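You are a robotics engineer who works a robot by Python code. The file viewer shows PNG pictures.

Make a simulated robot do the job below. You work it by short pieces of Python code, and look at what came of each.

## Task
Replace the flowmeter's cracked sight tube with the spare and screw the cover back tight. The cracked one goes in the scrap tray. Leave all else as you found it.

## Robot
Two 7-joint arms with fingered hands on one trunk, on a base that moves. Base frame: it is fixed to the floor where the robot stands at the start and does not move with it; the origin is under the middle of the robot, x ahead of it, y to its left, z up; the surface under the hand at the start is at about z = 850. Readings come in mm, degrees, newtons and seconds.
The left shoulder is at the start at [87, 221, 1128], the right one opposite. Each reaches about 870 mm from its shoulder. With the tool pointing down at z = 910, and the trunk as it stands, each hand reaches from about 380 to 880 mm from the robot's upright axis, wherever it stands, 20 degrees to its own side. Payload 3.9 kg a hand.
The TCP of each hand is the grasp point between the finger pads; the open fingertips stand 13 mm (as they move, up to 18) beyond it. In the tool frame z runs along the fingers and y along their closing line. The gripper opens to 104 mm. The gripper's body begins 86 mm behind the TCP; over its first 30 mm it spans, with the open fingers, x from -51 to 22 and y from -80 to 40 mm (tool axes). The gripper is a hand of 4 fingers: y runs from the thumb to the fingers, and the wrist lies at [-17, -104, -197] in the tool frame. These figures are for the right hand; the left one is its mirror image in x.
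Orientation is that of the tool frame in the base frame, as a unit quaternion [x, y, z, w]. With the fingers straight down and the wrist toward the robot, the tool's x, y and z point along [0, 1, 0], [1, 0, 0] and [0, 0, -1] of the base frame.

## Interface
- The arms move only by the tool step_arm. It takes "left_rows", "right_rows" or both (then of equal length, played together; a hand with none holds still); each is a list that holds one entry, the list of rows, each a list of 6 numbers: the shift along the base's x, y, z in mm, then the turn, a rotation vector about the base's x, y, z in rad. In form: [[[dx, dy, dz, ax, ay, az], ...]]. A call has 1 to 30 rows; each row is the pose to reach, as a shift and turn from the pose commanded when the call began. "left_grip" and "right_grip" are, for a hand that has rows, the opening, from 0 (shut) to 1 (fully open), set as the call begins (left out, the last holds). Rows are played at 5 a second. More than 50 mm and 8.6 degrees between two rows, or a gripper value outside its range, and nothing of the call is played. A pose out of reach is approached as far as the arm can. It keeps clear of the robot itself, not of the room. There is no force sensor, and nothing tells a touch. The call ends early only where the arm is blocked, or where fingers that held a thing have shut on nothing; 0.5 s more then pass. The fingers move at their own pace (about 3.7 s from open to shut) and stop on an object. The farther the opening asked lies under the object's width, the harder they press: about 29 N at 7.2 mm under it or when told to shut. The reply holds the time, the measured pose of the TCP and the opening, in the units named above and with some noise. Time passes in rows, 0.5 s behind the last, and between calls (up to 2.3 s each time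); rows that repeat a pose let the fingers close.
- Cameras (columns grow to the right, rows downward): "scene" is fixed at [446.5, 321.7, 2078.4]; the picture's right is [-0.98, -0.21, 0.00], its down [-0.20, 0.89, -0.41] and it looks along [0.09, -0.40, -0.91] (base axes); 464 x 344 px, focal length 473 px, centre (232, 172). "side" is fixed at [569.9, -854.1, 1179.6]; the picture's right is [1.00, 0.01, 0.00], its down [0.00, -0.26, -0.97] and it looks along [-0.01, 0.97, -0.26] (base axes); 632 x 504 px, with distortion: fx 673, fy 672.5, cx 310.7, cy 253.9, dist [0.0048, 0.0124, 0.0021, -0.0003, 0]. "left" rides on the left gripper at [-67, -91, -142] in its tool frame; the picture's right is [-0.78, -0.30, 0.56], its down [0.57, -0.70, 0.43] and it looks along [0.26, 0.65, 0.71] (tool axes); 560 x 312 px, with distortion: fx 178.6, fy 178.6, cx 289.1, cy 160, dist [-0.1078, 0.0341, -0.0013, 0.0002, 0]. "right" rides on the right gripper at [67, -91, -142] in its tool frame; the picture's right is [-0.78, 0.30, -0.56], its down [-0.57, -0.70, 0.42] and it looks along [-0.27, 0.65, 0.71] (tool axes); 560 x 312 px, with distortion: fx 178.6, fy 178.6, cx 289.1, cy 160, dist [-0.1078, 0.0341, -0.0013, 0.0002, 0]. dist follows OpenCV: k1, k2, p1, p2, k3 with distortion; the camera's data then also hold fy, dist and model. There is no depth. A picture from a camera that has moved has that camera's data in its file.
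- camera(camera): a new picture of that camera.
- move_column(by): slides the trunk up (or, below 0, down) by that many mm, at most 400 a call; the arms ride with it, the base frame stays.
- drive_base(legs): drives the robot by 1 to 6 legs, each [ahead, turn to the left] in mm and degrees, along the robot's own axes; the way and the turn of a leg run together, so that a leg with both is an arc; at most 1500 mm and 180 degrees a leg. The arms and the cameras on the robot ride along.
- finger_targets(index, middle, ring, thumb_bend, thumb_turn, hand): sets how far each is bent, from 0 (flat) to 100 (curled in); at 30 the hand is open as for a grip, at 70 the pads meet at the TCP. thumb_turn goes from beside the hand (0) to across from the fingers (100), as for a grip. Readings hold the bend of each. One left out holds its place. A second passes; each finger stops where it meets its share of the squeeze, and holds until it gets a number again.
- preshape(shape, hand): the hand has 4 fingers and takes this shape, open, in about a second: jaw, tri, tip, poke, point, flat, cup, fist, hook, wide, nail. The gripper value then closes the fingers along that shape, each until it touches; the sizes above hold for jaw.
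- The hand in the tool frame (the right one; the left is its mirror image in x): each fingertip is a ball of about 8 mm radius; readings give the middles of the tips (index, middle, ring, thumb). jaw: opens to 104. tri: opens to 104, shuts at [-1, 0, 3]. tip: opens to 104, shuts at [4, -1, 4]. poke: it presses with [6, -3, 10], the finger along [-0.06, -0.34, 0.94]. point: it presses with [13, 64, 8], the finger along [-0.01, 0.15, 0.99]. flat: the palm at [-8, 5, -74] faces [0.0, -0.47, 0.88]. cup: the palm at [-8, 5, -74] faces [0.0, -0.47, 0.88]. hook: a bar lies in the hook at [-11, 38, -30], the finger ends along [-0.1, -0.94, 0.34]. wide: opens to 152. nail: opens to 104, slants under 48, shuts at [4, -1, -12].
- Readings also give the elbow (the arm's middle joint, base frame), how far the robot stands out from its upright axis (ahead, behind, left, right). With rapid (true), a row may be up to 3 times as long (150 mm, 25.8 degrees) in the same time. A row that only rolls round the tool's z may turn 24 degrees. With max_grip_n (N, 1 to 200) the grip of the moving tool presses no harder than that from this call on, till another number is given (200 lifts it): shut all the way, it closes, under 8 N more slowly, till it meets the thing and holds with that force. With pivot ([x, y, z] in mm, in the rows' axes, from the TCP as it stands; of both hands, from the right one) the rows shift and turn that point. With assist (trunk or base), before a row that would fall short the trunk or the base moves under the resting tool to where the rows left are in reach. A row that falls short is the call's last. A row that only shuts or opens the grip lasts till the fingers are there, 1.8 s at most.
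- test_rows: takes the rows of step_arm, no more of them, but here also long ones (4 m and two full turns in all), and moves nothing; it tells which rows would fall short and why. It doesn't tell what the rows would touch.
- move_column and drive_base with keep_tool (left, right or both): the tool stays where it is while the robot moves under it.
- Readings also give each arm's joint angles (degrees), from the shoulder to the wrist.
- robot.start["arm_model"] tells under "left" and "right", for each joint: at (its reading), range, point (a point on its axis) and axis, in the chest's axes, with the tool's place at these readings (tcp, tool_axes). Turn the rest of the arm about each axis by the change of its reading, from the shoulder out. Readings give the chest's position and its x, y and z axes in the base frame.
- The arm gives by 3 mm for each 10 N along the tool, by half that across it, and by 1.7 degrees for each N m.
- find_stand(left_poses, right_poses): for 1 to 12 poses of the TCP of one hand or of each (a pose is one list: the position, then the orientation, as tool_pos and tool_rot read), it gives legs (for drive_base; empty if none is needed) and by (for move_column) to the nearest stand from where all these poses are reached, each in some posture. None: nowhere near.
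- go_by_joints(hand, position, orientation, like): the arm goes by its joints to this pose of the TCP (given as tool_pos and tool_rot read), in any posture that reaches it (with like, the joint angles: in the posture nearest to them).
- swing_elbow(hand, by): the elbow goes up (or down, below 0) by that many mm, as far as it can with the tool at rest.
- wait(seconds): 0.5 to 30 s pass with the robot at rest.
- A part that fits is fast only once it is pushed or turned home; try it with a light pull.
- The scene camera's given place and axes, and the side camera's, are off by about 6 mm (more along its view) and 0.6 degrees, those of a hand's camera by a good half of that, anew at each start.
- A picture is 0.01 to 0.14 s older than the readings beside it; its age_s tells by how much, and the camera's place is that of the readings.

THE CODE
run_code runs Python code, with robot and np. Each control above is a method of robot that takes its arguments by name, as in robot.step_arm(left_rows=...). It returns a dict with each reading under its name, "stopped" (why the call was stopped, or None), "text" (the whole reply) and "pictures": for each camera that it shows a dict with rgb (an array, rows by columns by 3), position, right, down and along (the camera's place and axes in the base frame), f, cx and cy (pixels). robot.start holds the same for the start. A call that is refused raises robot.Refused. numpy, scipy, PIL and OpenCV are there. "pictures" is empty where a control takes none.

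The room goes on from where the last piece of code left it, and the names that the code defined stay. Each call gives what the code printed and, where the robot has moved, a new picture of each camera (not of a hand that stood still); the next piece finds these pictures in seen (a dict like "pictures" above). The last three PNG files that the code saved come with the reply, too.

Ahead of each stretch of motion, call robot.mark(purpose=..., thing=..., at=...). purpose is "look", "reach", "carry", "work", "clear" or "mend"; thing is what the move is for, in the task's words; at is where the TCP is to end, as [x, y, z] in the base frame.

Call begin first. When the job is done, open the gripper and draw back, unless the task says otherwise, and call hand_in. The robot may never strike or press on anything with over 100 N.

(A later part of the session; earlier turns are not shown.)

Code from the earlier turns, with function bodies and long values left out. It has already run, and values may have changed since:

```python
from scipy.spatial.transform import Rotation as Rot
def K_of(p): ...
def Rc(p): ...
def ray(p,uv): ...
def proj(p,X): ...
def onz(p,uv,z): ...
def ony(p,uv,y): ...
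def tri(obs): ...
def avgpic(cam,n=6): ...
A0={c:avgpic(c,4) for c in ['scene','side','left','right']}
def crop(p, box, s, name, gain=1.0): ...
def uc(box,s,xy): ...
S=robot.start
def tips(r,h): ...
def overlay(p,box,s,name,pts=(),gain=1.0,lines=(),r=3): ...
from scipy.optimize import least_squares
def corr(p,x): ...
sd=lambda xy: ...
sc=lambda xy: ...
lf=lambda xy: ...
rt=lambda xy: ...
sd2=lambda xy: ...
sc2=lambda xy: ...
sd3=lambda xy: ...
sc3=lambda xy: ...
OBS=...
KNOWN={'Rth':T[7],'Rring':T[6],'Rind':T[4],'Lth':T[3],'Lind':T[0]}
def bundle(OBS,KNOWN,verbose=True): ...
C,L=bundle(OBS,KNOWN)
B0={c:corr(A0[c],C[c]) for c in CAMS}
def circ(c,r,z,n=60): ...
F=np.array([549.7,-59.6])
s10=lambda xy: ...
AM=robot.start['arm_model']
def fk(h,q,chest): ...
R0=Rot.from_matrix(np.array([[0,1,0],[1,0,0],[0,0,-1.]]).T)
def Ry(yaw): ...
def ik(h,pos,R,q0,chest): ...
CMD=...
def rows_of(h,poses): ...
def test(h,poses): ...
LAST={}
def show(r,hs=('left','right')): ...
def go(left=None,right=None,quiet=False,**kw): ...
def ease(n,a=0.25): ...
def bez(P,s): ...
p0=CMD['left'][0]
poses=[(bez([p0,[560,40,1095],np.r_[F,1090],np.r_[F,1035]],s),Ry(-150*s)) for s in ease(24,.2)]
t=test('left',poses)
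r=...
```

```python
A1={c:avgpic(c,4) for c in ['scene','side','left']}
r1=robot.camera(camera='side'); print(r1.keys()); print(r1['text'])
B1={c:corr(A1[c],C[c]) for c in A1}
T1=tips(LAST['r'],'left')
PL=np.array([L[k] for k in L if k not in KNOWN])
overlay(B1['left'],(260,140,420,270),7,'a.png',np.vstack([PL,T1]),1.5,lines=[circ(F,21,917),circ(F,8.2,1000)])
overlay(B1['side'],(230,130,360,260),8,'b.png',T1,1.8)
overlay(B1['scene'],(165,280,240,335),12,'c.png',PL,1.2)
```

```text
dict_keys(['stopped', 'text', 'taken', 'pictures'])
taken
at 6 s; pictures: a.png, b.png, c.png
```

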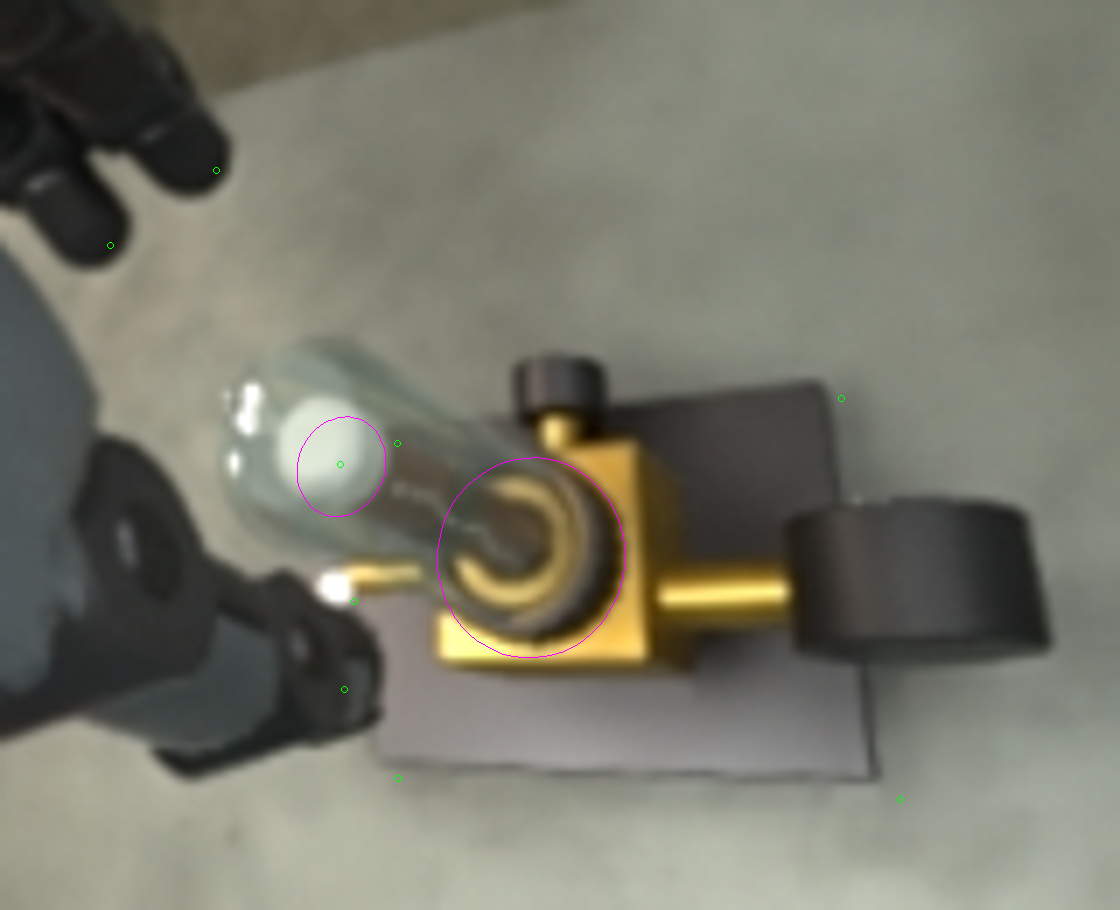

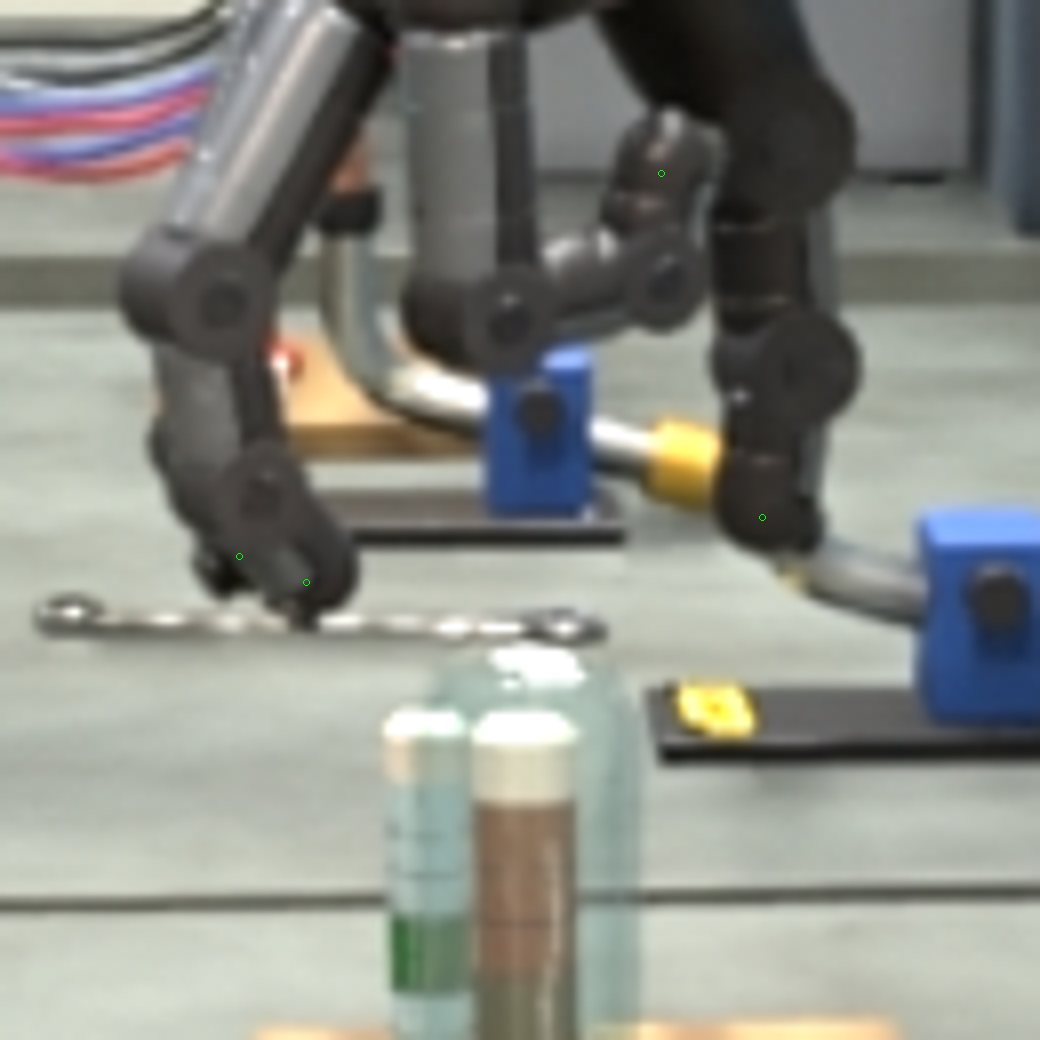

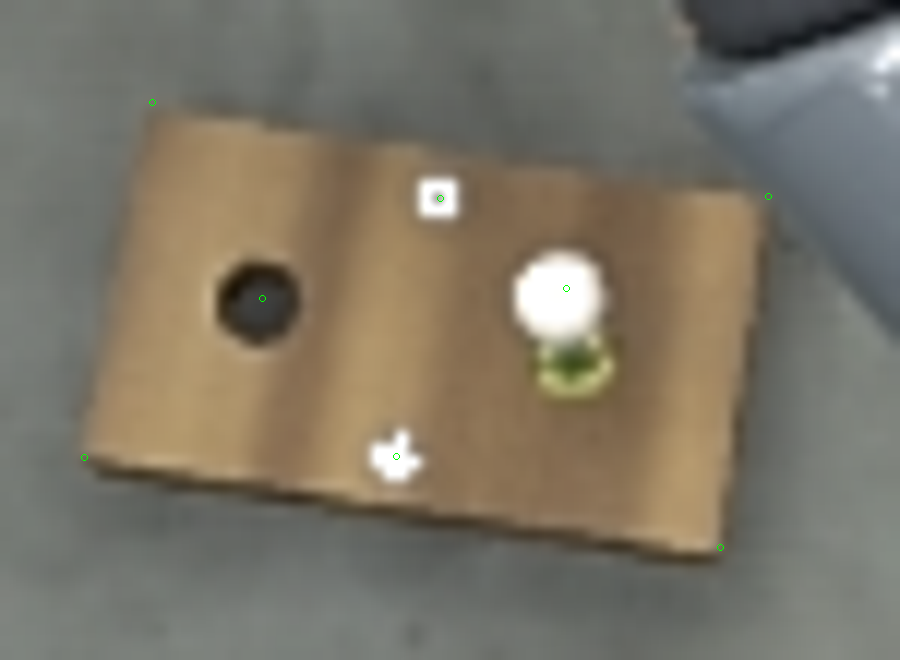

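```python
lf1=lambda xy:('left',A1['left'],uc((260,140),7,xy)); sd4=lambda xy:('side',A1['side'],uc((230,130),8,xy)); sc4=lambda xy:('scene',A1['scene'],uc((165,280),12,xy))
OBS['oldtop'].append(lf1((321,446))); OBS['screw'].append(lf1((335,587))); OBS['p-+'].append(lf1((823,380))); OBS['p++'].append(lf1((872,778))); OBS['p+-'].append(lf1((378,762)))
OBS['L1i']=[lf1((190,153)),sd4((238,552))]; OBS['L1m']=[lf1((89,226)),sd4((306,568))]; OBS['L1t']=[sd4((766,503))]
KNOWN.update(L1i=T1[0],L1m=T1[1],L1t=T1[3])
for k,xy in [('hole',(259,302)),('bs1',(439,198)),('sparetop',(559,294)),('b+-',(152,107)),('b--',(768,195))]: OBS[k].append(sc4(xy))
OBS['bs1'].append(('left',A1['left'],(515.5,233.3)))
C,L=bundle(OBS,KNOWN)
B1={c:corr(A1[c],C[c]) for c in A1}
PL=np.array([L[k] for k in L if k not in KNOWN])
overlay(B1['left'],(440,150,560,290),7,'a.png',PL,1.2)
for p,r in ((A0['left'],S),(A1['left'],LAST['r'])):
    R=Rot.from_quat(r['left_tool_rot']); print(R.inv().apply(p['position']-np.array(r['left_tool_pos'])).round(1),R.inv().apply(Rc(p)).round(3).tolist())
```

```text
scene [-1.5 -2.2 13.1] [-0.01 -0.52  0.03]
side [ 3.6  6.3 -4. ] [ 0.07 -0.12 -0.14]
left [ 0.5  0.7 -0.6] [-0.06 -0.16  0.05]
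right [ 3.4 -0.4 -2.4] [ 0.07 -0.04  0.36]
oldtop [547.7 -60.7 999. ] [[-0.4, 0.3], [-0.0, 0.1], [-0.0, -0.2], [0.0, -0.7], [-0.0, -0.0]]
screw [ 552.2 -133.6  858.8] [[0.1, -0.1], [0.2, 0.2], [-0.0, -0.2], [0.1, 0.5], [0.3, -0.1]]
p-- [ 507.5 -124.4  858.5] [[0.2, -0.1], [0.2, 0.2], [0.1, 0.2]]
p+- [ 596.1 -116.8  857.6] [[0.3, -0.1], [0.3, 0.2], [0.3, 0.3], [0.4, -0.1], [0.2, 0.0]]
p++ [587.7   1.3 858. ] [[-0.3, 0.0], [0.0, 0.0], [0.1, -0.4], [0.2, 0.1]]
p-+ [499.3  -5.4 857.7] [[-0.1, 0.0], [-0.3, 0.1], [-0.3, 0.4]]
sparetop [522.5 156.1 952.6] [[0.1, 0.1], [-0.2, 0.0], [0.3, -0.2]]
hole [586.7 161.  882. ] [[0.0, -0.0], [-0.1, 0.1], [0.0, 0.0], [0.1, -0.1]]
bs1 [556.1 133.6 881.5] [[-0.1, 0.2], [0.1, -0.0], [-0.2, -0.2], [0.0, 0.2], [-0.1, 0.1]]
bs2 [552.4 184.7 882.2] [[-0.0, -0.0], [0.0, 0.0]]
b-- [490.4 118.9 882.2] [[0.0, -0.0], [0.1, -0.0], [-0.0, 0.2]]
b+- [618.9 127.5 881.2] [[-0.2, 0.2], [-0.2, -0.7], [-0.3, 0.1], [-0.1, -0.2]]
b++ [613.9 198.1 881.3] [[-1.1, 0.1], [-0.2, -0.1], [-0.5, -0.2]]
b-+ [485.2 188.2 882.8] [[-0.1, 0.0], [-0.1, -0.0], [-0.1, -0.1]]
t-+ [ 679.4 -213.7  881.2] [[-1.0, 0.3], [-2.0, -0.6], [0.4, -3.1]]
t++ [ 840.4 -173.5  883.3] [[0.2, -0.0], [0.4, -0.4], [-1.3, -0.0]]
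t+- [ 867.1 -279.4  884.5] [[0.3, -0.2], [0.5, 0.4], [-0.4, 0.7]]
t-- [ 705.2 -324.4  884.7] [[-0.3, 0.1], [-0.4, 0.1], [0.8, -0.6]]
Rth [ 483.1 -269.8 1168.2] [[-0.1, 0.1], [-0.5, -0.2]]
Rring [ 602.  -305.2 1168.8] [[-0.0, -0.1]]
Rind [ 602.1 -258.9 1166.2] [[-0.0, 0.0]]
Lth [ 523.7  162.8 1092.1] [[0.3, -0.3]]
Lind [ 643.4  151.4 1090.3] [[0.2, -0.3]]
L1i [ 506.2  -72.9 1028.9] [[0.3, 0.0], [0.2, -0.1]]
L1m [ 517.6  -91.8 1029.8] [[0.0, 0.1], [0.1, 0.2]]
L1t [ 584.8  -39.2 1030. ] [[0.1, 0.2]]
[ -69.   -91.5 -139.9] [[-0.776, -0.297, 0.557], [0.572, -0.702, 0.424], [0.265, 0.647, 0.715]]
[ -67.6  -89.7 -143.5] [[-0.777, -0.294, 0.556], [0.571, -0.7, 0.428], [0.264, 0.65, 0.713]]
at 6 s; pictures: a.png
```

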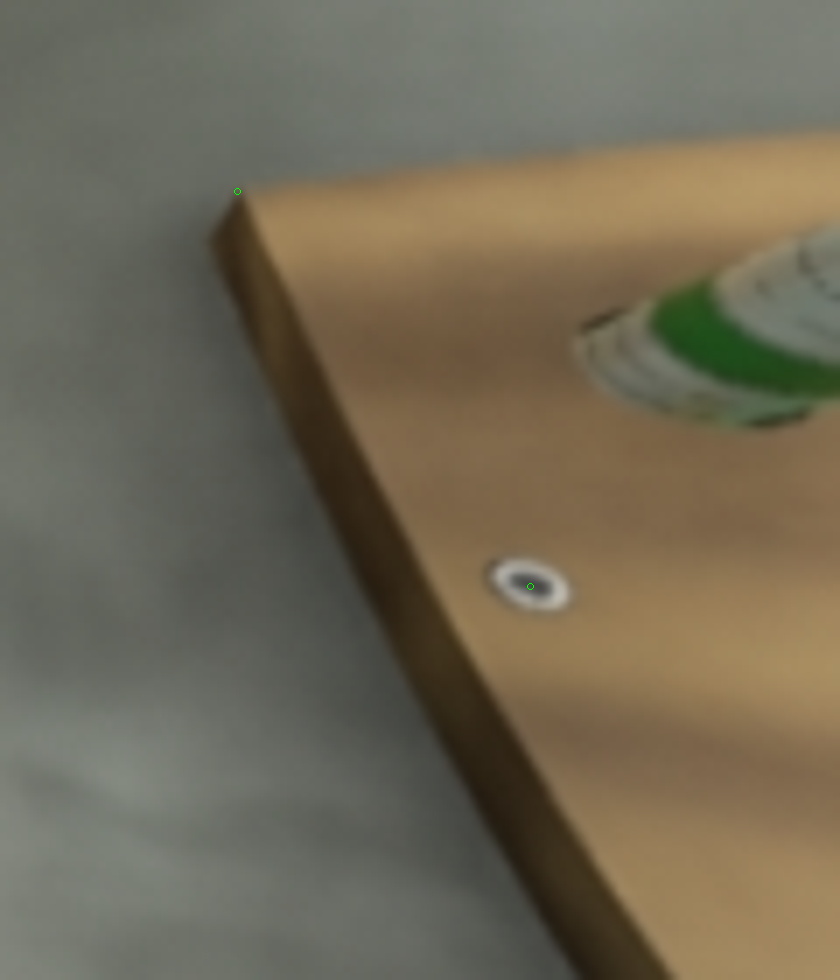

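```python
MOUNT={}
for h in ('left','right'):
    R=Rot.from_quat(S[h+'_tool_rot']); p=S['pictures'][h]
    MOUNT[h]=(R.inv().apply(p['position']-np.array(S[h+'_tool_pos'])),R.inv()*Rot.from_matrix(Rc(p).T))
    print(MOUNT[h][0],A0[h]['position'],p['position'])
def toolpose(h,p):
    R=Rot.from_matrix(Rc(p).T)*MOUNT[h][1].inv(); return np.array(p['position'])-R.apply(MOUNT[h][0]),R
for p in [seen['left'],A1['left']]+([LAST['r']['pictures']['left']] if 'left' in LAST['r']['pictures'] else []):
    pos,R=toolpose('left',p); print(pos.round(1),np.degrees((R*CMD['left'][1].inv()).as_rotvec()).round(2))
pos,R=toolpose('left',A1['left']); T1=pos+R.apply(LAST['r']['left_fingertips'])
KNOWN.update(L1i=T1[0],L1m=T1[1],L1t=T1[3])
C,L=bundle(OBS,KNOWN)
```

```text
[ -69.   -91.5 -139.9] [ 493.2   94.2 1233.5] [ 493.2   94.2 1233.5]
[  68.00380134  -91.20380134 -143.97510071] [ 451.8 -202.9 1313.7] [ 451.8 -202.9 1313.7]
[ 547.5  -62.8 1036.5] [-0.08 -0.1   0.16]
[ 547.5  -62.8 1036.5] [-0.08 -0.1   0.16]
scene [-2.1 -1.9 12.6] [-0.04 -0.55  0.  ]
side [2.6 4.1 0.4] [ 0.06 -0.17 -0.07]
left [-1.2 -0.2 -2.7] [-0.13 -0.17  0.06]
right [ 4.4 -0.8 -3.1] [0.02 0.03 0.29]
oldtop [ 547.6  -60.9 1001.4] [[-0.3, 0.2], [0.0, -0.1], [-0.0, -0.1], [0.1, -0.7], [0.1, -0.1]]
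screw [ 552.  -133.4  861.9] [[0.1, -0.1], [0.2, 0.1], [-0.0, -0.2], [0.2, 0.5], [0.3, -0.1]]
p-- [ 507.6 -124.1  861.4] [[0.2, -0.0], [0.2, 0.1], [0.0, 0.2]]
p+- [ 595.9 -116.6  860.7] [[0.5, -0.1], [0.3, 0.1], [0.3, 0.4], [0.4, -0.1], [0.3, -0.0]]
p++ [587.6   1.3 861. ] [[-0.1, 0.0], [0.0, -0.0], [0.1, -0.3], [0.3, 0.0]]
p-+ [499.4  -5.4 860.5] [[-0.1, 0.0], [-0.3, 0.1], [-0.3, 0.4]]
sparetop [522.5 156.2 954.8] [[0.2, 0.0], [-0.1, 0.1], [0.3, -0.1]]
hole [586.7 160.9 884.6] [[0.1, -0.1], [-0.0, 0.2], [0.0, 0.0], [0.1, -0.0]]
bs1 [556.1 133.7 884.1] [[-0.1, 0.3], [0.1, -0.0], [-0.1, -0.2], [-0.0, 0.2], [-0.1, 0.1]]
bs2 [552.5 184.6 885.4] [[0.0, 0.0], [-0.0, -0.0]]
b-- [490.5 118.9 884.7] [[-0.0, -0.0], [0.1, -0.1], [-0.0, 0.2]]
b+- [618.7 127.4 883.9] [[-0.0, 0.2], [-0.1, -0.6], [-0.3, 0.1], [-0.1, -0.2]]
b++ [614.  198.  883.9] [[-0.8, 0.1], [-0.2, -0.1], [-0.6, -0.2]]
b-+ [485.3 188.2 885.2] [[-0.2, 0.0], [-0.1, -0.1], [-0.1, -0.0]]
t-+ [ 678.4 -213.3  884.4] [[-1.0, 0.3], [-1.8, -0.6], [0.3, -3.0]]
t++ [ 838.5 -172.8  886.5] [[0.4, -0.1], [0.7, -0.2], [-1.4, -0.0]]
t+- [ 864.9 -278.4  887.9] [[0.4, -0.2], [0.8, 0.6], [-0.4, 0.8]]
t-- [ 703.9 -323.4  888. ] [[-0.2, 0.1], [-0.2, 0.2], [0.8, -0.5]]
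Rth [ 483.1 -269.8 1169.1] [[-0.1, 0.2], [-0.5, -0.2]]
Rring [ 601.1 -305.2 1169.8] [[0.1, -0.0]]
Rind [ 602.1 -259.2 1166.3] [[-0.0, 0.2]]
Lth [ 523.5  162.9 1093.2] [[0.3, -0.0]]
Lind [ 642.7  151.5 1091.5] [[0.3, 0.0]]
L1i [ 505.9  -73.8 1031.2] [[-0.0, 0.0], [-0.1, -0.3]]
L1m [ 517.2  -92.9 1032.1] [[-0.3, 0.0], [-0.1, 0.0]]
L1t [ 584.   -41.4 1032.7] [[-0.1, -0.0]]
at 6 s; pictures: none, as the robot has not moved
```

```python
def nomR(r,d,a):
    u,s,vt=np.linalg.svd(np.array([r,d,a])); return Rot.from_matrix((u@vt).T)
print(MOUNT['left'][1].as_matrix().T.round(4),MOUNT['right'][1].as_matrix().T.round(4))
MOUNT={'left':(np.array([-67,-91,-142.]),MOUNT['left'][1]),'right':(np.array([67,-91,-142.]),MOUNT['right'][1])}
def ctips(h,p,r):
    pos,R=toolpose(h,p); return pos+R.apply(r[h+'_fingertips'])
T=np.vstack([ctips('left',A0['left'],S),ctips('right',A0['right'],S)])
T1=ctips('left',A1['left'],LAST['r'])
KNOWN={'Rth':T[7],'Rring':T[6],'Rind':T[4],'Lth':T[3],'Lind':T[0],'L1i':T1[0],'L1m':T1[1],'L1t':T1[3]}
C,L=bundle(OBS,KNOWN)
print(toolpose('left',A1['left'])[0])
```

```text
[[-0.7759 -0.2966  0.5568]
 [ 0.5724 -0.7021  0.4235]
 [ 0.2653  0.6473  0.7145]] [[-0.7757  0.2963 -0.5572]
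 [-0.5729 -0.7009  0.4249]
 [-0.2647  0.6488  0.7134]]
scene [-2.  -1.9 11.2] [-0.03 -0.55  0.01]
side [ 2.3  0.1 -2.3] [ 0.44 -0.19 -0.1 ]
left [ 0.2 -0.1 -1.2] [-0.04 -0.16 -0.05]
right [ 2.6 -0.7 -2.4] [ 0.07 -0.08  0.39]
oldtop [ 547.5  -60.6 1000. ] [[-0.3, 0.3], [0.0, -0.0], [-0.0, -0.1], [0.0, -0.8], [-0.1, 0.0]]
screw [ 551.9 -133.3  860. ] [[0.1, -0.1], [0.2, 0.2], [-0.0, -0.3], [0.1, 0.4], [0.4, -0.1]]
p-- [ 507.3 -124.2  859.7] [[0.2, -0.0], [0.2, 0.1], [0.0, 0.3]]
p+- [ 595.8 -116.6  858.7] [[0.4, -0.1], [0.3, 0.1], [0.3, 0.2], [0.4, -0.1], [0.3, -0.1]]
p++ [587.6   1.3 858.5] [[-0.2, 0.1], [0.0, -0.1], [0.1, -0.4], [0.2, 0.0]]
p-+ [499.2  -5.4 858.2] [[-0.1, 0.0], [-0.3, 0.1], [-0.4, 0.4]]
sparetop [522.6 156.4 952. ] [[0.2, 0.0], [-0.1, 0.1], [0.3, -0.2]]
hole [586.7 161.4 881.5] [[0.1, -0.1], [-0.1, 0.4], [0.1, 0.0], [0.2, -0.0]]
bs1 [556.1 134.  881.1] [[-0.1, 0.4], [0.1, -0.0], [-0.1, -0.2], [0.0, 0.2], [-0.1, 0.2]]
bs2 [552.6 185.  882. ] [[0.0, 0.0], [-0.1, -0.0]]
b-- [490.3 119.1 881.7] [[0.0, -0.0], [0.1, -0.0], [-0.0, 0.2]]
b+- [618.8 127.7 880.9] [[-0.1, 0.1], [-0.1, -0.5], [-0.2, 0.1], [-0.1, -0.1]]
b++ [614.5 198.4 880.4] [[-0.7, 0.1], [-0.2, -0.1], [-0.6, -0.2]]
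b-+ [485.2 188.7 881.8] [[-0.1, 0.0], [-0.0, -0.0], [-0.1, -0.0]]
t-+ [ 678.8 -213.1  883. ] [[-1.0, 0.3], [-1.9, -0.5], [0.4, -3.3]]
t++ [ 839.6 -173.2  885. ] [[0.2, -0.0], [0.6, -0.4], [-1.1, -0.2]]
t+- [ 866.4 -278.7  886.8] [[0.3, -0.2], [0.5, 0.5], [-0.2, 0.5]]
t-- [ 704.5 -323.5  887.1] [[-0.4, 0.1], [-0.4, 0.2], [1.0, -0.8]]
Rth [ 482.7 -268.9 1170. ] [[-0.1, 0.0], [-0.5, -0.1]]
Rring [ 601.1 -304.2 1170.8] [[0.1, -0.1]]
Rind [ 601.8 -258.  1168.2] [[-0.1, 0.1]]
Lth [ 523.5  160.9 1091.1] [[0.2, -0.0]]
Lind [ 642.8  149.4 1089.4] [[0.2, 0.0]]
L1i [ 505.7  -72.8 1029.9] [[0.2, -0.1], [0.0, -0.2]]
L1m [ 517.   -91.7 1030.8] [[-0.0, -0.1], [-0.1, 0.2]]
L1t [ 584.   -39.4 1030.9] [[-0.2, 0.1]]
[ 546.91572224  -60.8452749  1034.36858224]
at 6 s; pictures: none, as the robot has not moved
```

```python
F=np.array([547.5,-60.9]); FL=np.array([548.9,-59.6])
def line(h,p1,R1=None,n=6,a=.25):
    p0,r0=CMD[h]; R1=r0 if R1 is None else R1
    rv=(R1*r0.inv()).as_rotvec()
    return [(p0+(np.array(p1,float)-p0)*s,Rot.from_rotvec(rv*s)*r0) for s in ease(n,a)]
def hold(h,n=1): return [(CMD[h][0].copy(),CMD[h][1])]*n
robot.mark(purpose='reach',thing="flowmeter's cover",at=[548.9,-59.6,980])
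go(left=line('left',np.r_[FL,980],n=5))
r=go(left=hold('left'),left_grip=0.0)
print(r['pictures'].keys())
def look(cams=('side','left'),n=3):
    return {c:corr(avgpic(c,n),C[c]) for c in cams}
def cpose(h):
    p=robot.camera(camera=h)['pictures'][h]; pos,R=toolpose(h,p)
    print(h,'campose',pos.round(1),'-cmd',(pos-CMD[h][0]).round(1),np.degrees((R*CMD[h][1].inv()).as_rotvec()).round(2)); return pos,R
cpose('left')
V1=look()
crop(V1['side'],(235,170,355,320),7,'a.png',1.8); crop(V1['left'],(230,130,400,270),6,'b.png',1.6)
```

```text
t 7.4 stopped None chest [-5.000e-01 -8.000e-01  1.121e+03]
left pos [548.4 -60.  977.9] err [-0.5 -0.4 -2.1] rot err [-0.11 -0.2   0.25] open 69.6 bend [44.0, 44.0, 95.0, 43.0, 99.0]
  tips [[-11.5, 41.5, 3.9], [11.6, 41.9, 4.0], [30.0, -6.7, -54.0], [-0.3, -42.1, 3.7]] q [86.0, 19.0, -53.0, 59.0, 115.0, -106.0, -86.0] elbow [ 380.  207. 1129.]
t 10.1 stopped None chest [-6.000e-01 -9.000e-01  1.121e+03]
left pos [548.3 -59.9 978.1] err [-0.6 -0.3 -1.9] rot err [-0.21 -0.14  0.25] open 24.4 bend [59.0, 60.0, 99.0, 60.0, 100.0]
  tips [[-8.7, 21.0, 3.7], [10.4, 20.9, 4.7], [29.8, -6.9, -58.8], [1.3, -22.6, 3.2]] q [86.0, 19.0, -53.0, 59.0, 115.0, -106.0, -86.0] elbow [ 380.  207. 1129.]
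dict_keys([])
left campose [547.3 -60.7 979.2] -cmd [-1.6 -1.1 -0.8] [-0.12 -0.09  0.24]
at 10 s; pictures: scene, left, side, a.png, b.png
```

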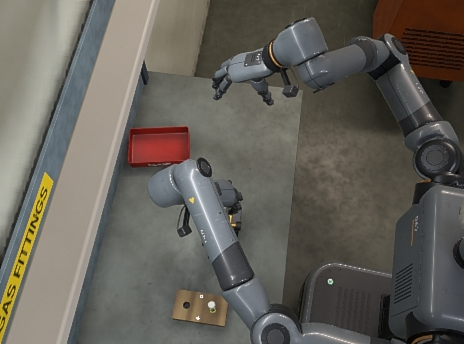

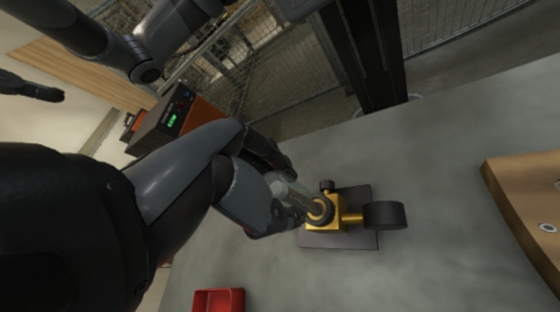

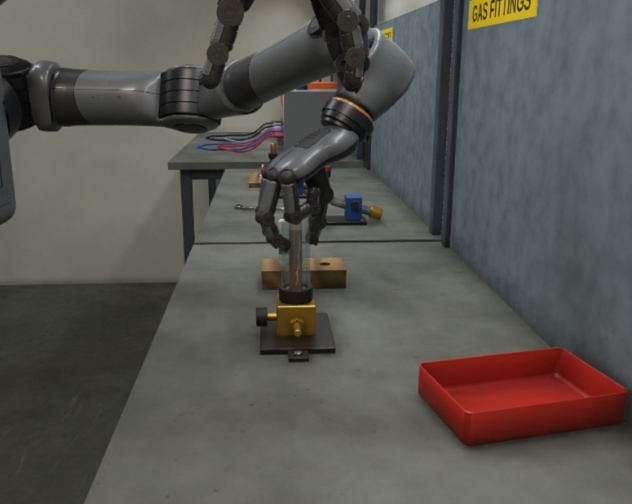

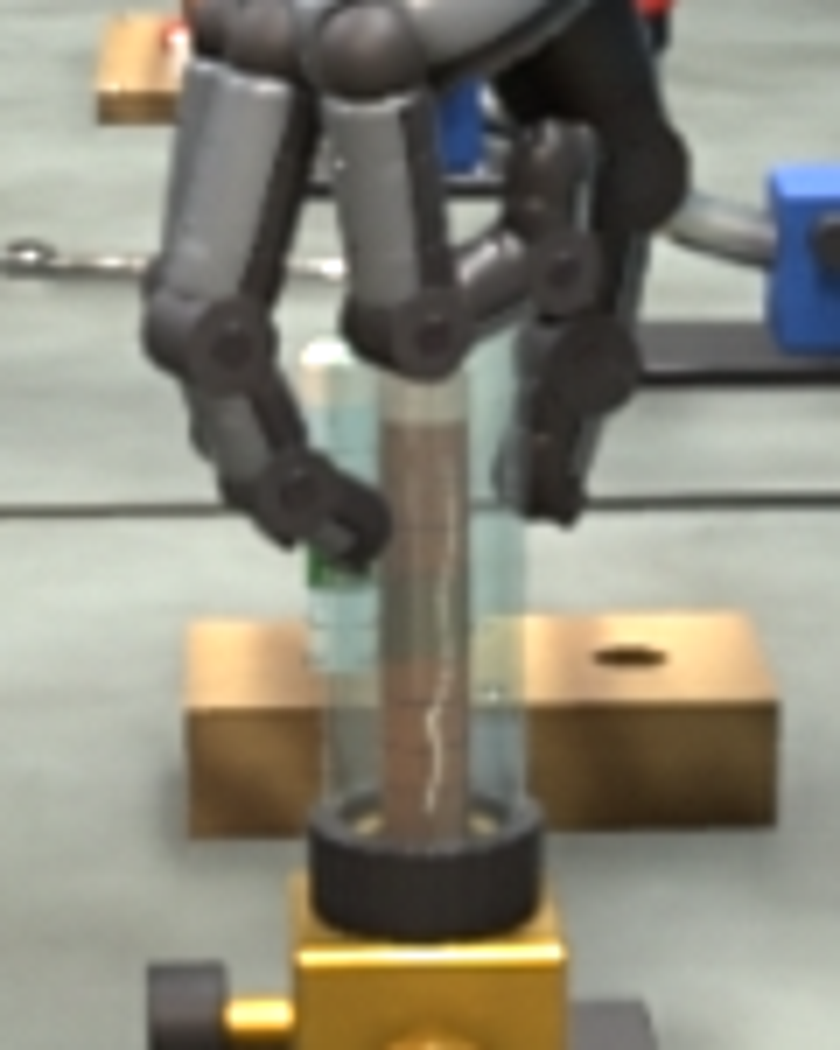

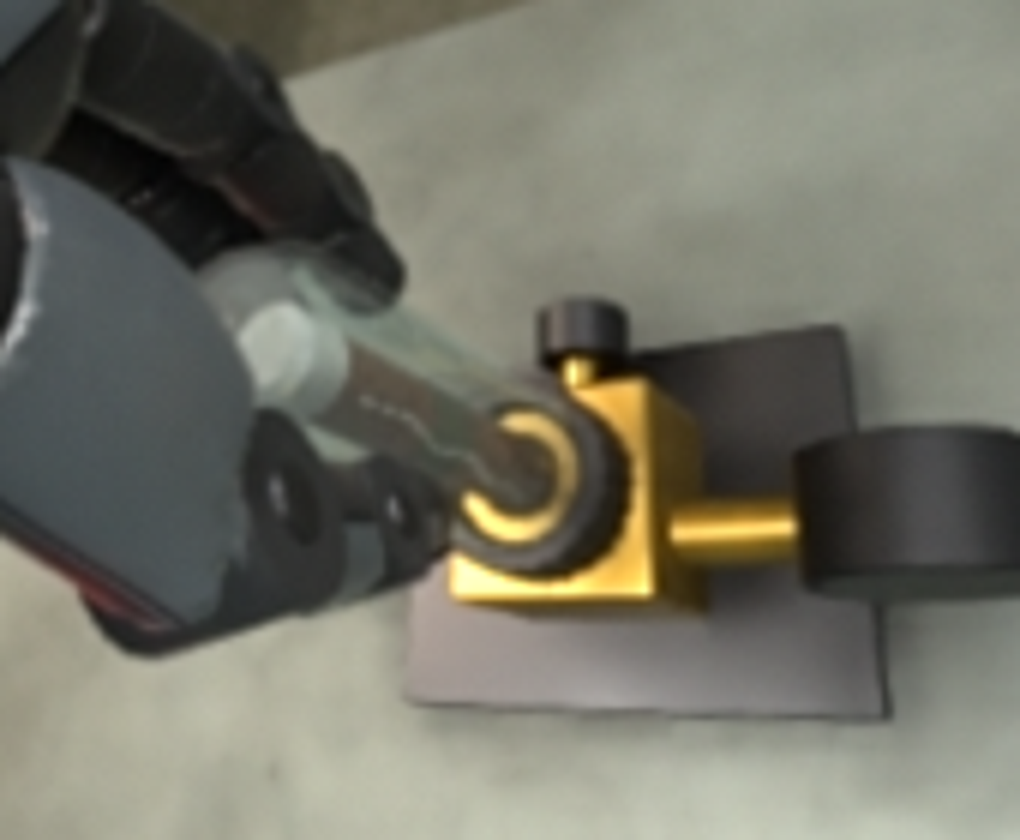

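```python
def turn(h,xy,y0,y1,z0,z1,n,a=.2):
    return [(np.r_[xy,z0+(z1-z0)*s],Ry(y0+(y1-y0)*s)) for s in ease(n,a)]
SIDE0=avgpic('side',8)
def shift(ref,cur,box):
    x0,y0,x1,y1=box
    a=np.asarray(ref['rgb'],np.float32); b=np.asarray(cur['rgb'],np.float32)
    from scipy.ndimage import map_coordinates
    yy,xx=np.mgrid[y0:y1,x0:x1]
    t=a[y0:y1,x0:x1]
    def res(v):
        w=np.stack([map_coordinates(b[y0-20:y1+20,x0-20:x1+20,k].astype(float),[yy-y0+20+v[1],xx-x0+20+v[0]],order=3) for k in range(3)],-1)
        return (w*v[2]-t).ravel()
    s=least_squares(res,[0.01,-0.3,1.],diff_step=1e-2); return s.x.round(2),round(float(np.std(s.fun)),1)
robot.mark(purpose='work',thing="flowmeter's cover",at=[548.9,-59.6,981.3])
poses=turn('left',FL,-150,40,980,981.3,18)
t=test('left',poses)
if t['text'].startswith('every'):
    r=go(left=poses)
    cpose('left')
    V2=look(n=5)
    print('collar bottom',shift(SIDE0,V2['side'],(284,298,308,305)),'collar top',shift(SIDE0,V2['side'],(278,283,290,295)),'body',shift(SIDE0,V2['side'],(272,310,320,345)))
    crop(V2['side'],(235,170,355,320),7,'a.png',1.8); crop(V2['left'],(230,130,400,270),6,'b.png',1.6)
```

```text
left hand would fall short: row 16, 17, 18 (row 16: joint 6 at its end (1 is at the shoulder); short by 1.0 mm and 143.0 degrees; another posture of the arm reaches the last pose; with assist the robot looks for a place from which the rows are in reach)
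left fingertips at the last pose, as now bent (base frame): [[570.0, -53.0, 976.0], [557.0, -38.0, 976.0], [523.0, -41.0, 1039.0], [531.0, -73.0, 977.0]]
at 10 s; pictures: scene, side
```

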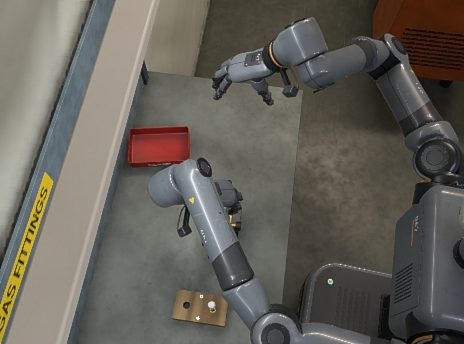

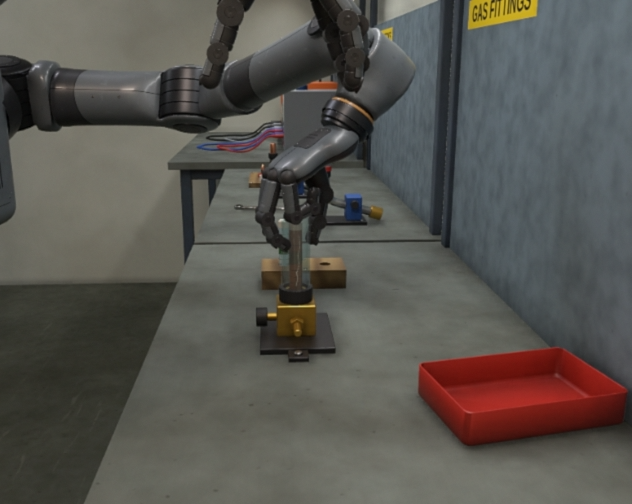

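```python
def rows_of(h,poses):
    p0,r0=CMD[h]; out=[]; prev=np.zeros(3)
    for p,r in poses:
        v=(r*r0.inv()).as_rotvec(); n=np.linalg.norm(v)
        if n>1e-6:
            w=v*(n-2*np.pi)/n
            if np.linalg.norm(w-prev)<np.linalg.norm(v-prev): v=w
        prev=v; out.append(list(map(float,np.r_[np.array(p)-p0,v])))
    return [out]
poses=turn('left',FL,-150,40,980,981.3,18)
t=test('left',poses)
if t['text'].startswith('every'):
    robot.mark(purpose='work',thing="flowmeter's cover",at=[548.9,-59.6,981.3])
    r=go(left=poses)
    cpose('left')
    V2=look(n=5)
    print('collar bottom',shift(SIDE0,V2['side'],(284,298,308,305)),'collar top',shift(SIDE0,V2['side'],(278,283,290,295)),'body',shift(SIDE0,V2['side'],(272,310,320,345)))
    crop(V2['side'],(235,170,355,320),7,'a.png',1.8); crop(V2['left'],(230,130,400,270),6,'b.png',1.6)
```

```text
every row is in reach
left fingertips at the last pose, as now bent (base frame): [[570.0, -53.0, 976.0], [557.0, -38.0, 976.0], [523.0, -41.0, 1039.0], [531.0, -73.0, 977.0]]
t 14.2 stopped None chest [-4.0000e-01 -1.3000e+00  1.1214e+03]
left pos [548.6 -60.5 979.4] err [-0.3 -0.9 -1.9] rot err [-0.15 -0.06  0.05] open 23.6 bend [60.0, 61.0, 100.0, 60.0, 100.0]
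  tips [[-8.7, 21.0, 3.7], [10.8, 20.0, 4.3], [29.6, -4.6, -64.5], [-0.6, -23.4, 2.3]] q [97.0, 28.0, -81.0, 100.0, 71.0, -106.0, 129.0] elbow [ 380.  231. 1191.]
left campose [547.9 -61.  979. ] -cmd [-1.  -1.4 -2.3] [-0.19 -0.14  0.1 ]
collar bottom (array([ 0.28, -0.43,  0.96]), 4.2) collar top (array([ 0.25, -0.47,  1.02]), 3.6) body (array([-0.04, -0.02,  0.96]), 2.2)
at 14 s; pictures: scene, left, side, a.png, b.png
```

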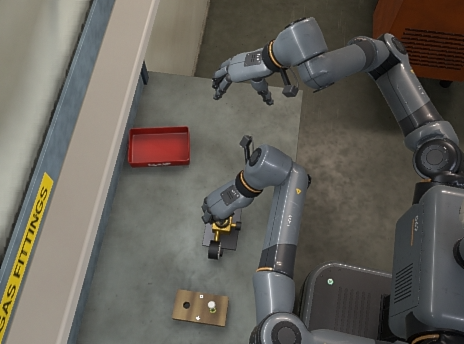

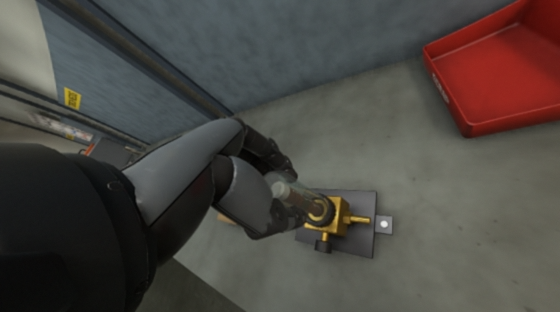

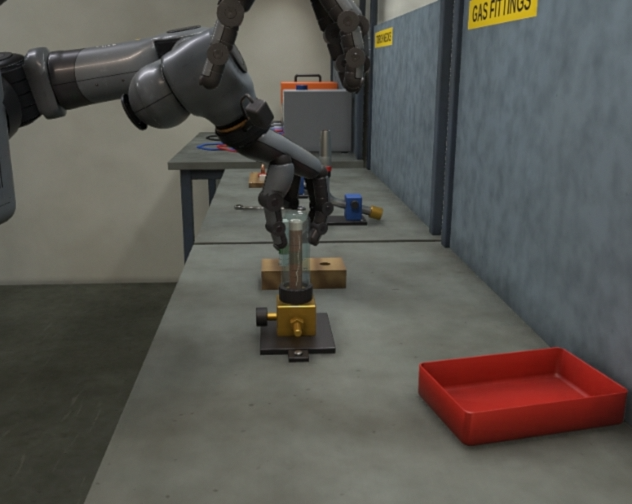

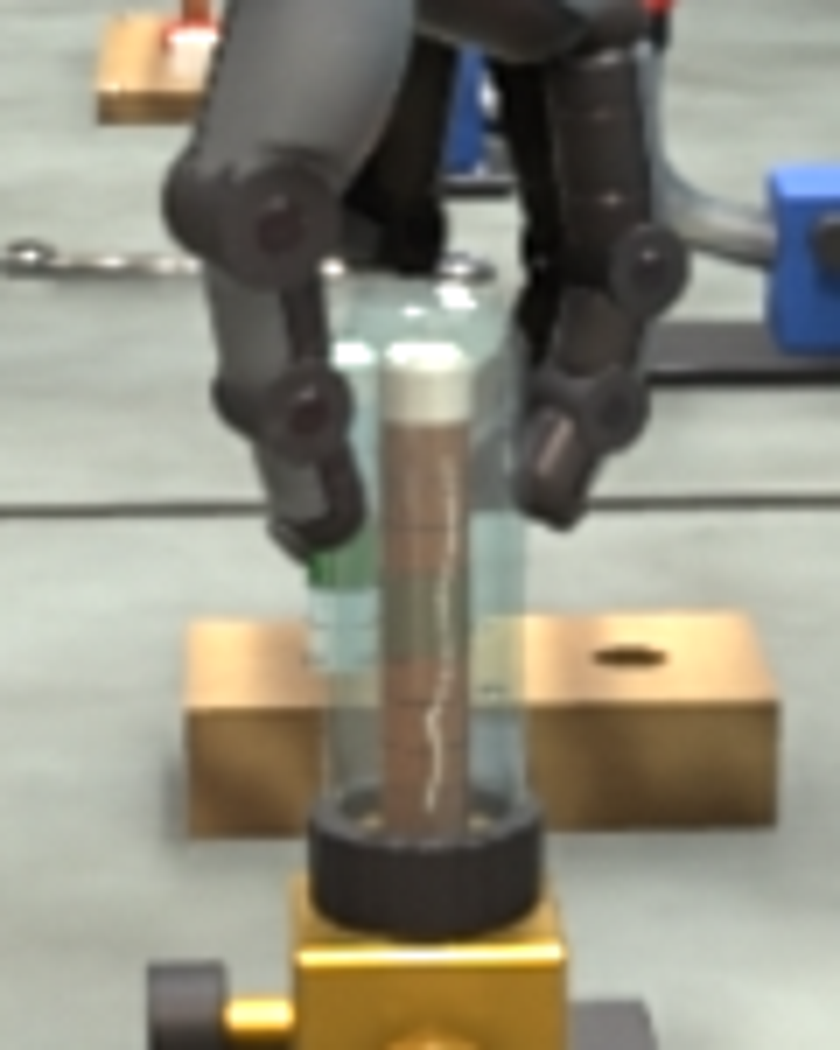

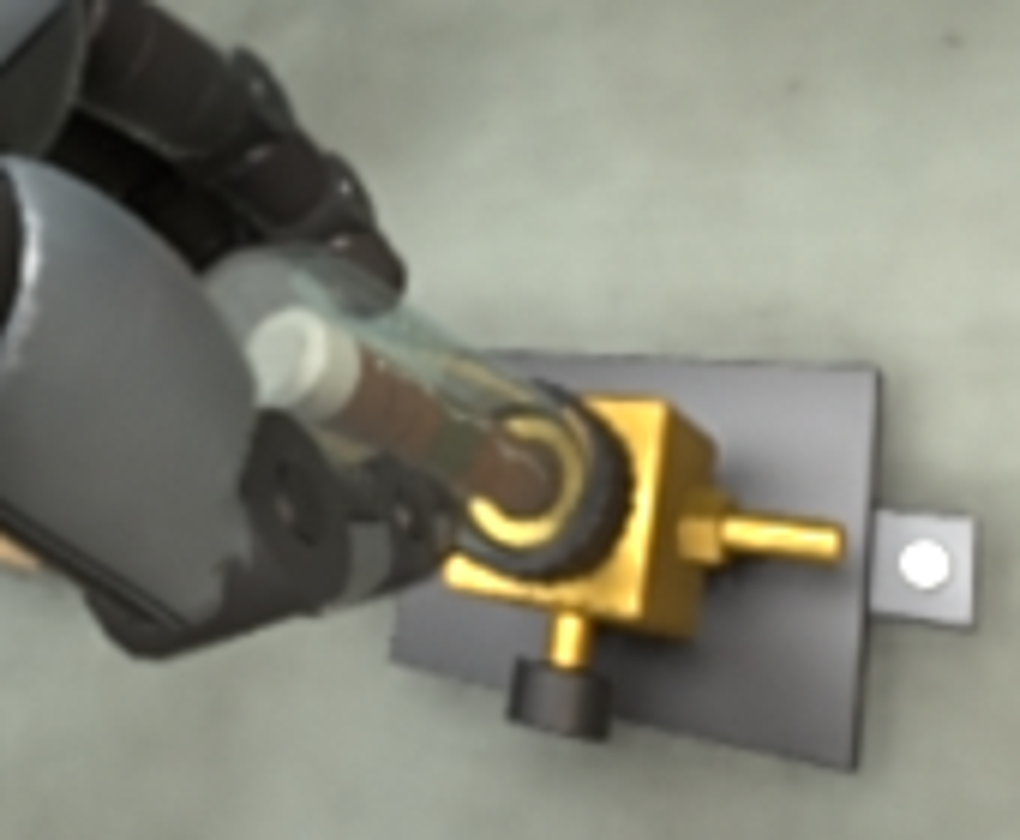

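```python
def collar(V):
    print('collar bottom',shift(SIDE0,V['side'],(284,298,308,305)),'collar top',shift(SIDE0,V['side'],(278,283,290,295)),'body',shift(SIDE0,V['side'],(272,310,320,345)))
poses=hold('left')+turn('left',FL,40,-150,981.3,980,14)
t=test('left',poses)
if t['text'].startswith('every'):
    robot.mark(purpose='reach',thing="flowmeter's cover",at=[548.9,-59.6,980])
    go(left=poses,left_grip=0.48)
    cpose('left')
    V3=look(n=5); collar(V3)
    go(left=hold('left'),left_grip=0.0)
    poses=turn('left',FL,-150,40,980,982,18)
    t=test('left',poses)
    if t['text'].startswith('every'):
        robot.mark(purpose='work',thing="flowmeter's cover",at=[548.9,-59.6,982])
        r=go(left=poses)
        cpose('left')
        V4=look(n=5); collar(V4)
        crop(V4['side'],(235,170,355,320),7,'a.png',1.8); crop(V4['left'],(230,130,400,270),6,'b.png',1.6)
```

```text
every row is in reach
left fingertips at the last pose, as now bent (base frame): [[525.0, -63.0, 974.0], [536.0, -79.0, 974.0], [567.0, -83.0, 1043.0], [568.0, -48.0, 975.0]]
t 18.5 stopped None chest [-5.0000e-01 -1.0000e+00  1.1211e+03]
left pos [547.8 -60.8 977.8] err [-1.1 -1.2 -2.2] rot err [-0.26  0.02 -0.  ] open 49.9 bend [51.0, 51.0, 95.0, 51.0, 100.0]
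  tips [[-10.1, 32.6, 3.7], [11.5, 32.5, 3.8], [30.0, -6.4, -53.2], [-0.9, -34.2, 3.8]] q [90.0, 21.0, -61.0, 58.0, 123.0, -102.0, -89.0] elbow [ 382.  204. 1150.]
left campose [547.4 -61.2 979.3] -cmd [-1.5 -1.6 -0.7] [-0.24 -0.08 -0.  ]
collar bottom (array([ 0.23, -0.16,  0.97]), 4.0) collar top (array([ 0.14, -0.46,  1.06]), 3.5) body (array([-0., -0.,  1.]), 0.5)
t 20.2 stopped None chest [-6.0000e-01 -1.0000e+00  1.1211e+03]
left pos [547.6 -59.5 978.2] err [-1.3  0.1 -1.8] rot err [0.   0.   0.25] open 25.1 bend [60.0, 61.0, 98.0, 60.0, 100.0]
  tips [[-9.0, 20.4, 3.0], [10.6, 20.6, 3.9], [30.6, -5.9, -59.2], [0.3, -23.7, 3.0]] q [90.0, 22.0, -61.0, 58.0, 122.0, -102.0, -88.0] elbow [ 384.  211. 1148.]
every row is in reach
left fingertips at the last pose, as now bent (base frame): [[569.0, -54.0, 976.0], [556.0, -39.0, 976.0], [523.0, -41.0, 1039.0], [530.0, -75.0, 977.0]]
t 24.2 stopped None chest [-3.0000e-01 -1.3000e+00  1.1207e+03]
left pos [549.2 -60.  979.3] err [ 0.3 -0.4 -2.7] rot err [-0.16  0.2   0.2 ] open 22.9 bend [61.0, 61.0, 100.0, 60.0, 100.0]
  tips [[-9.0, 20.4, 3.0], [10.3, 19.4, 3.6], [29.9, -4.5, -64.8], [0.3, -23.7, 3.0]] q [105.0, 29.0, -88.0, 100.0, 78.0, -99.0, 131.0] elbow [ 370.  220. 1226.]
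left campose [547.7 -61.5 980.8] -cmd [-1.2 -1.9 -1.2] [-0.12  0.1   0.24]
collar bottom (array([ 0.67, -1.19,  0.96]), 4.5) collar top (array([ 0.25, -1.26,  1.06]), 6.0) body (array([-0.05, -0.02,  0.96]), 1.9)
at 24 s; pictures: scene, side, a.png, b.png
```

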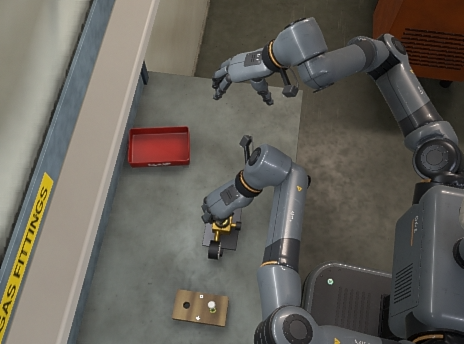

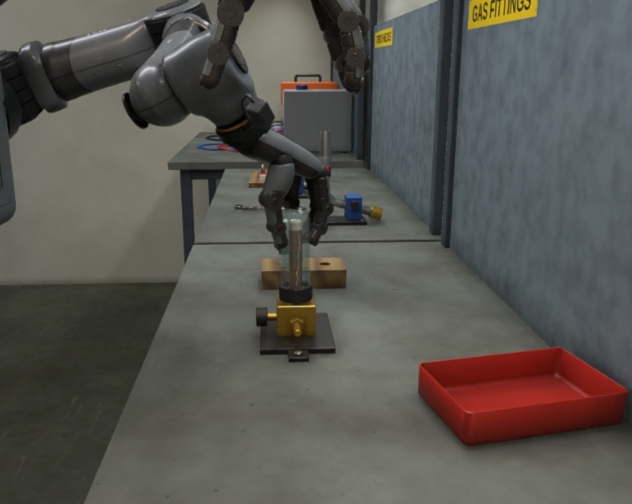

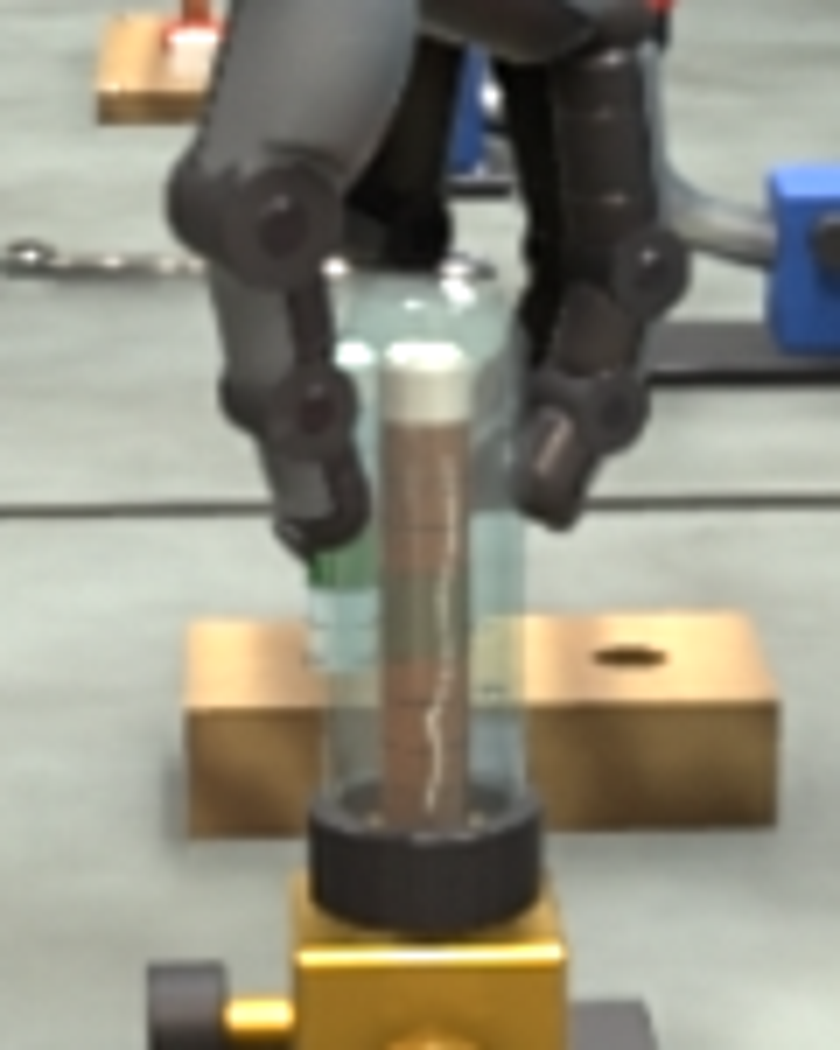

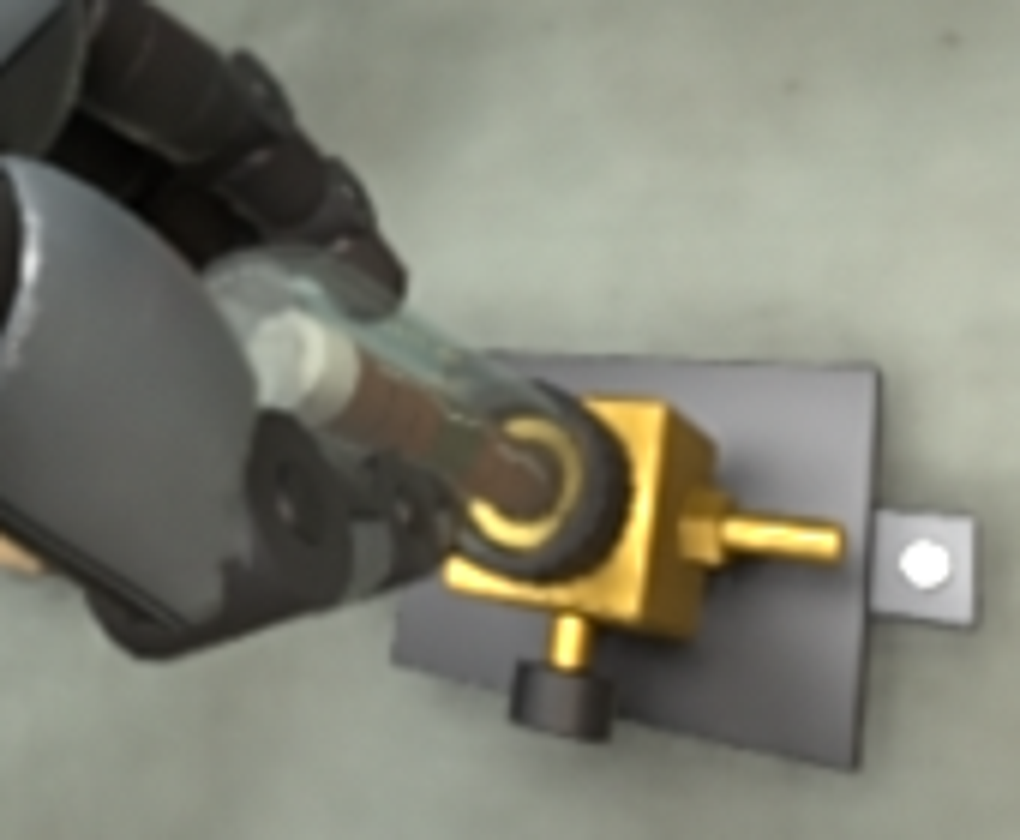

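```python
robot.mark(purpose='work',thing="flowmeter's cover",at=[548.9,-59.6,986])
go(left=line('left',np.r_[FL,986],n=2))
cpose('left')
V5=look(n=5); collar(V5)
crop(V5['side'],(235,170,355,320),7,'a.png',1.8); crop(V5['left'],(230,130,400,270),6,'b.png',1.6)
```

```text
t 24.7 stopped None chest [   1.5   -1.3 1120.6]
left pos [549.2 -59.9 979.7] err [ 0.3 -0.3 -6.3] rot err [-0.06  0.41  0.2 ] open 22.4 bend [61.0, 61.0, 100.0, 60.0, 100.0]
  tips [[-9.0, 20.4, 3.0], [10.3, 19.4, 3.6], [29.9, -4.5, -64.8], [0.3, -23.7, 3.0]] q [105.0, 29.0, -88.0, 100.0, 78.0, -99.0, 130.0] elbow [ 367.  222. 1227.]
left campose [548.8 -60.9 979.5] -cmd [-0.1 -1.3 -6.5] [0.06 0.24 0.28]
collar bottom (array([ 0.67, -1.2 ,  0.96]), 4.6) collar top (array([ 0.27, -1.27,  1.06]), 5.9) body (array([-0.05, -0.02,  0.97]), 1.9)
at 25 s; pictures: scene, side, a.png, b.png
```

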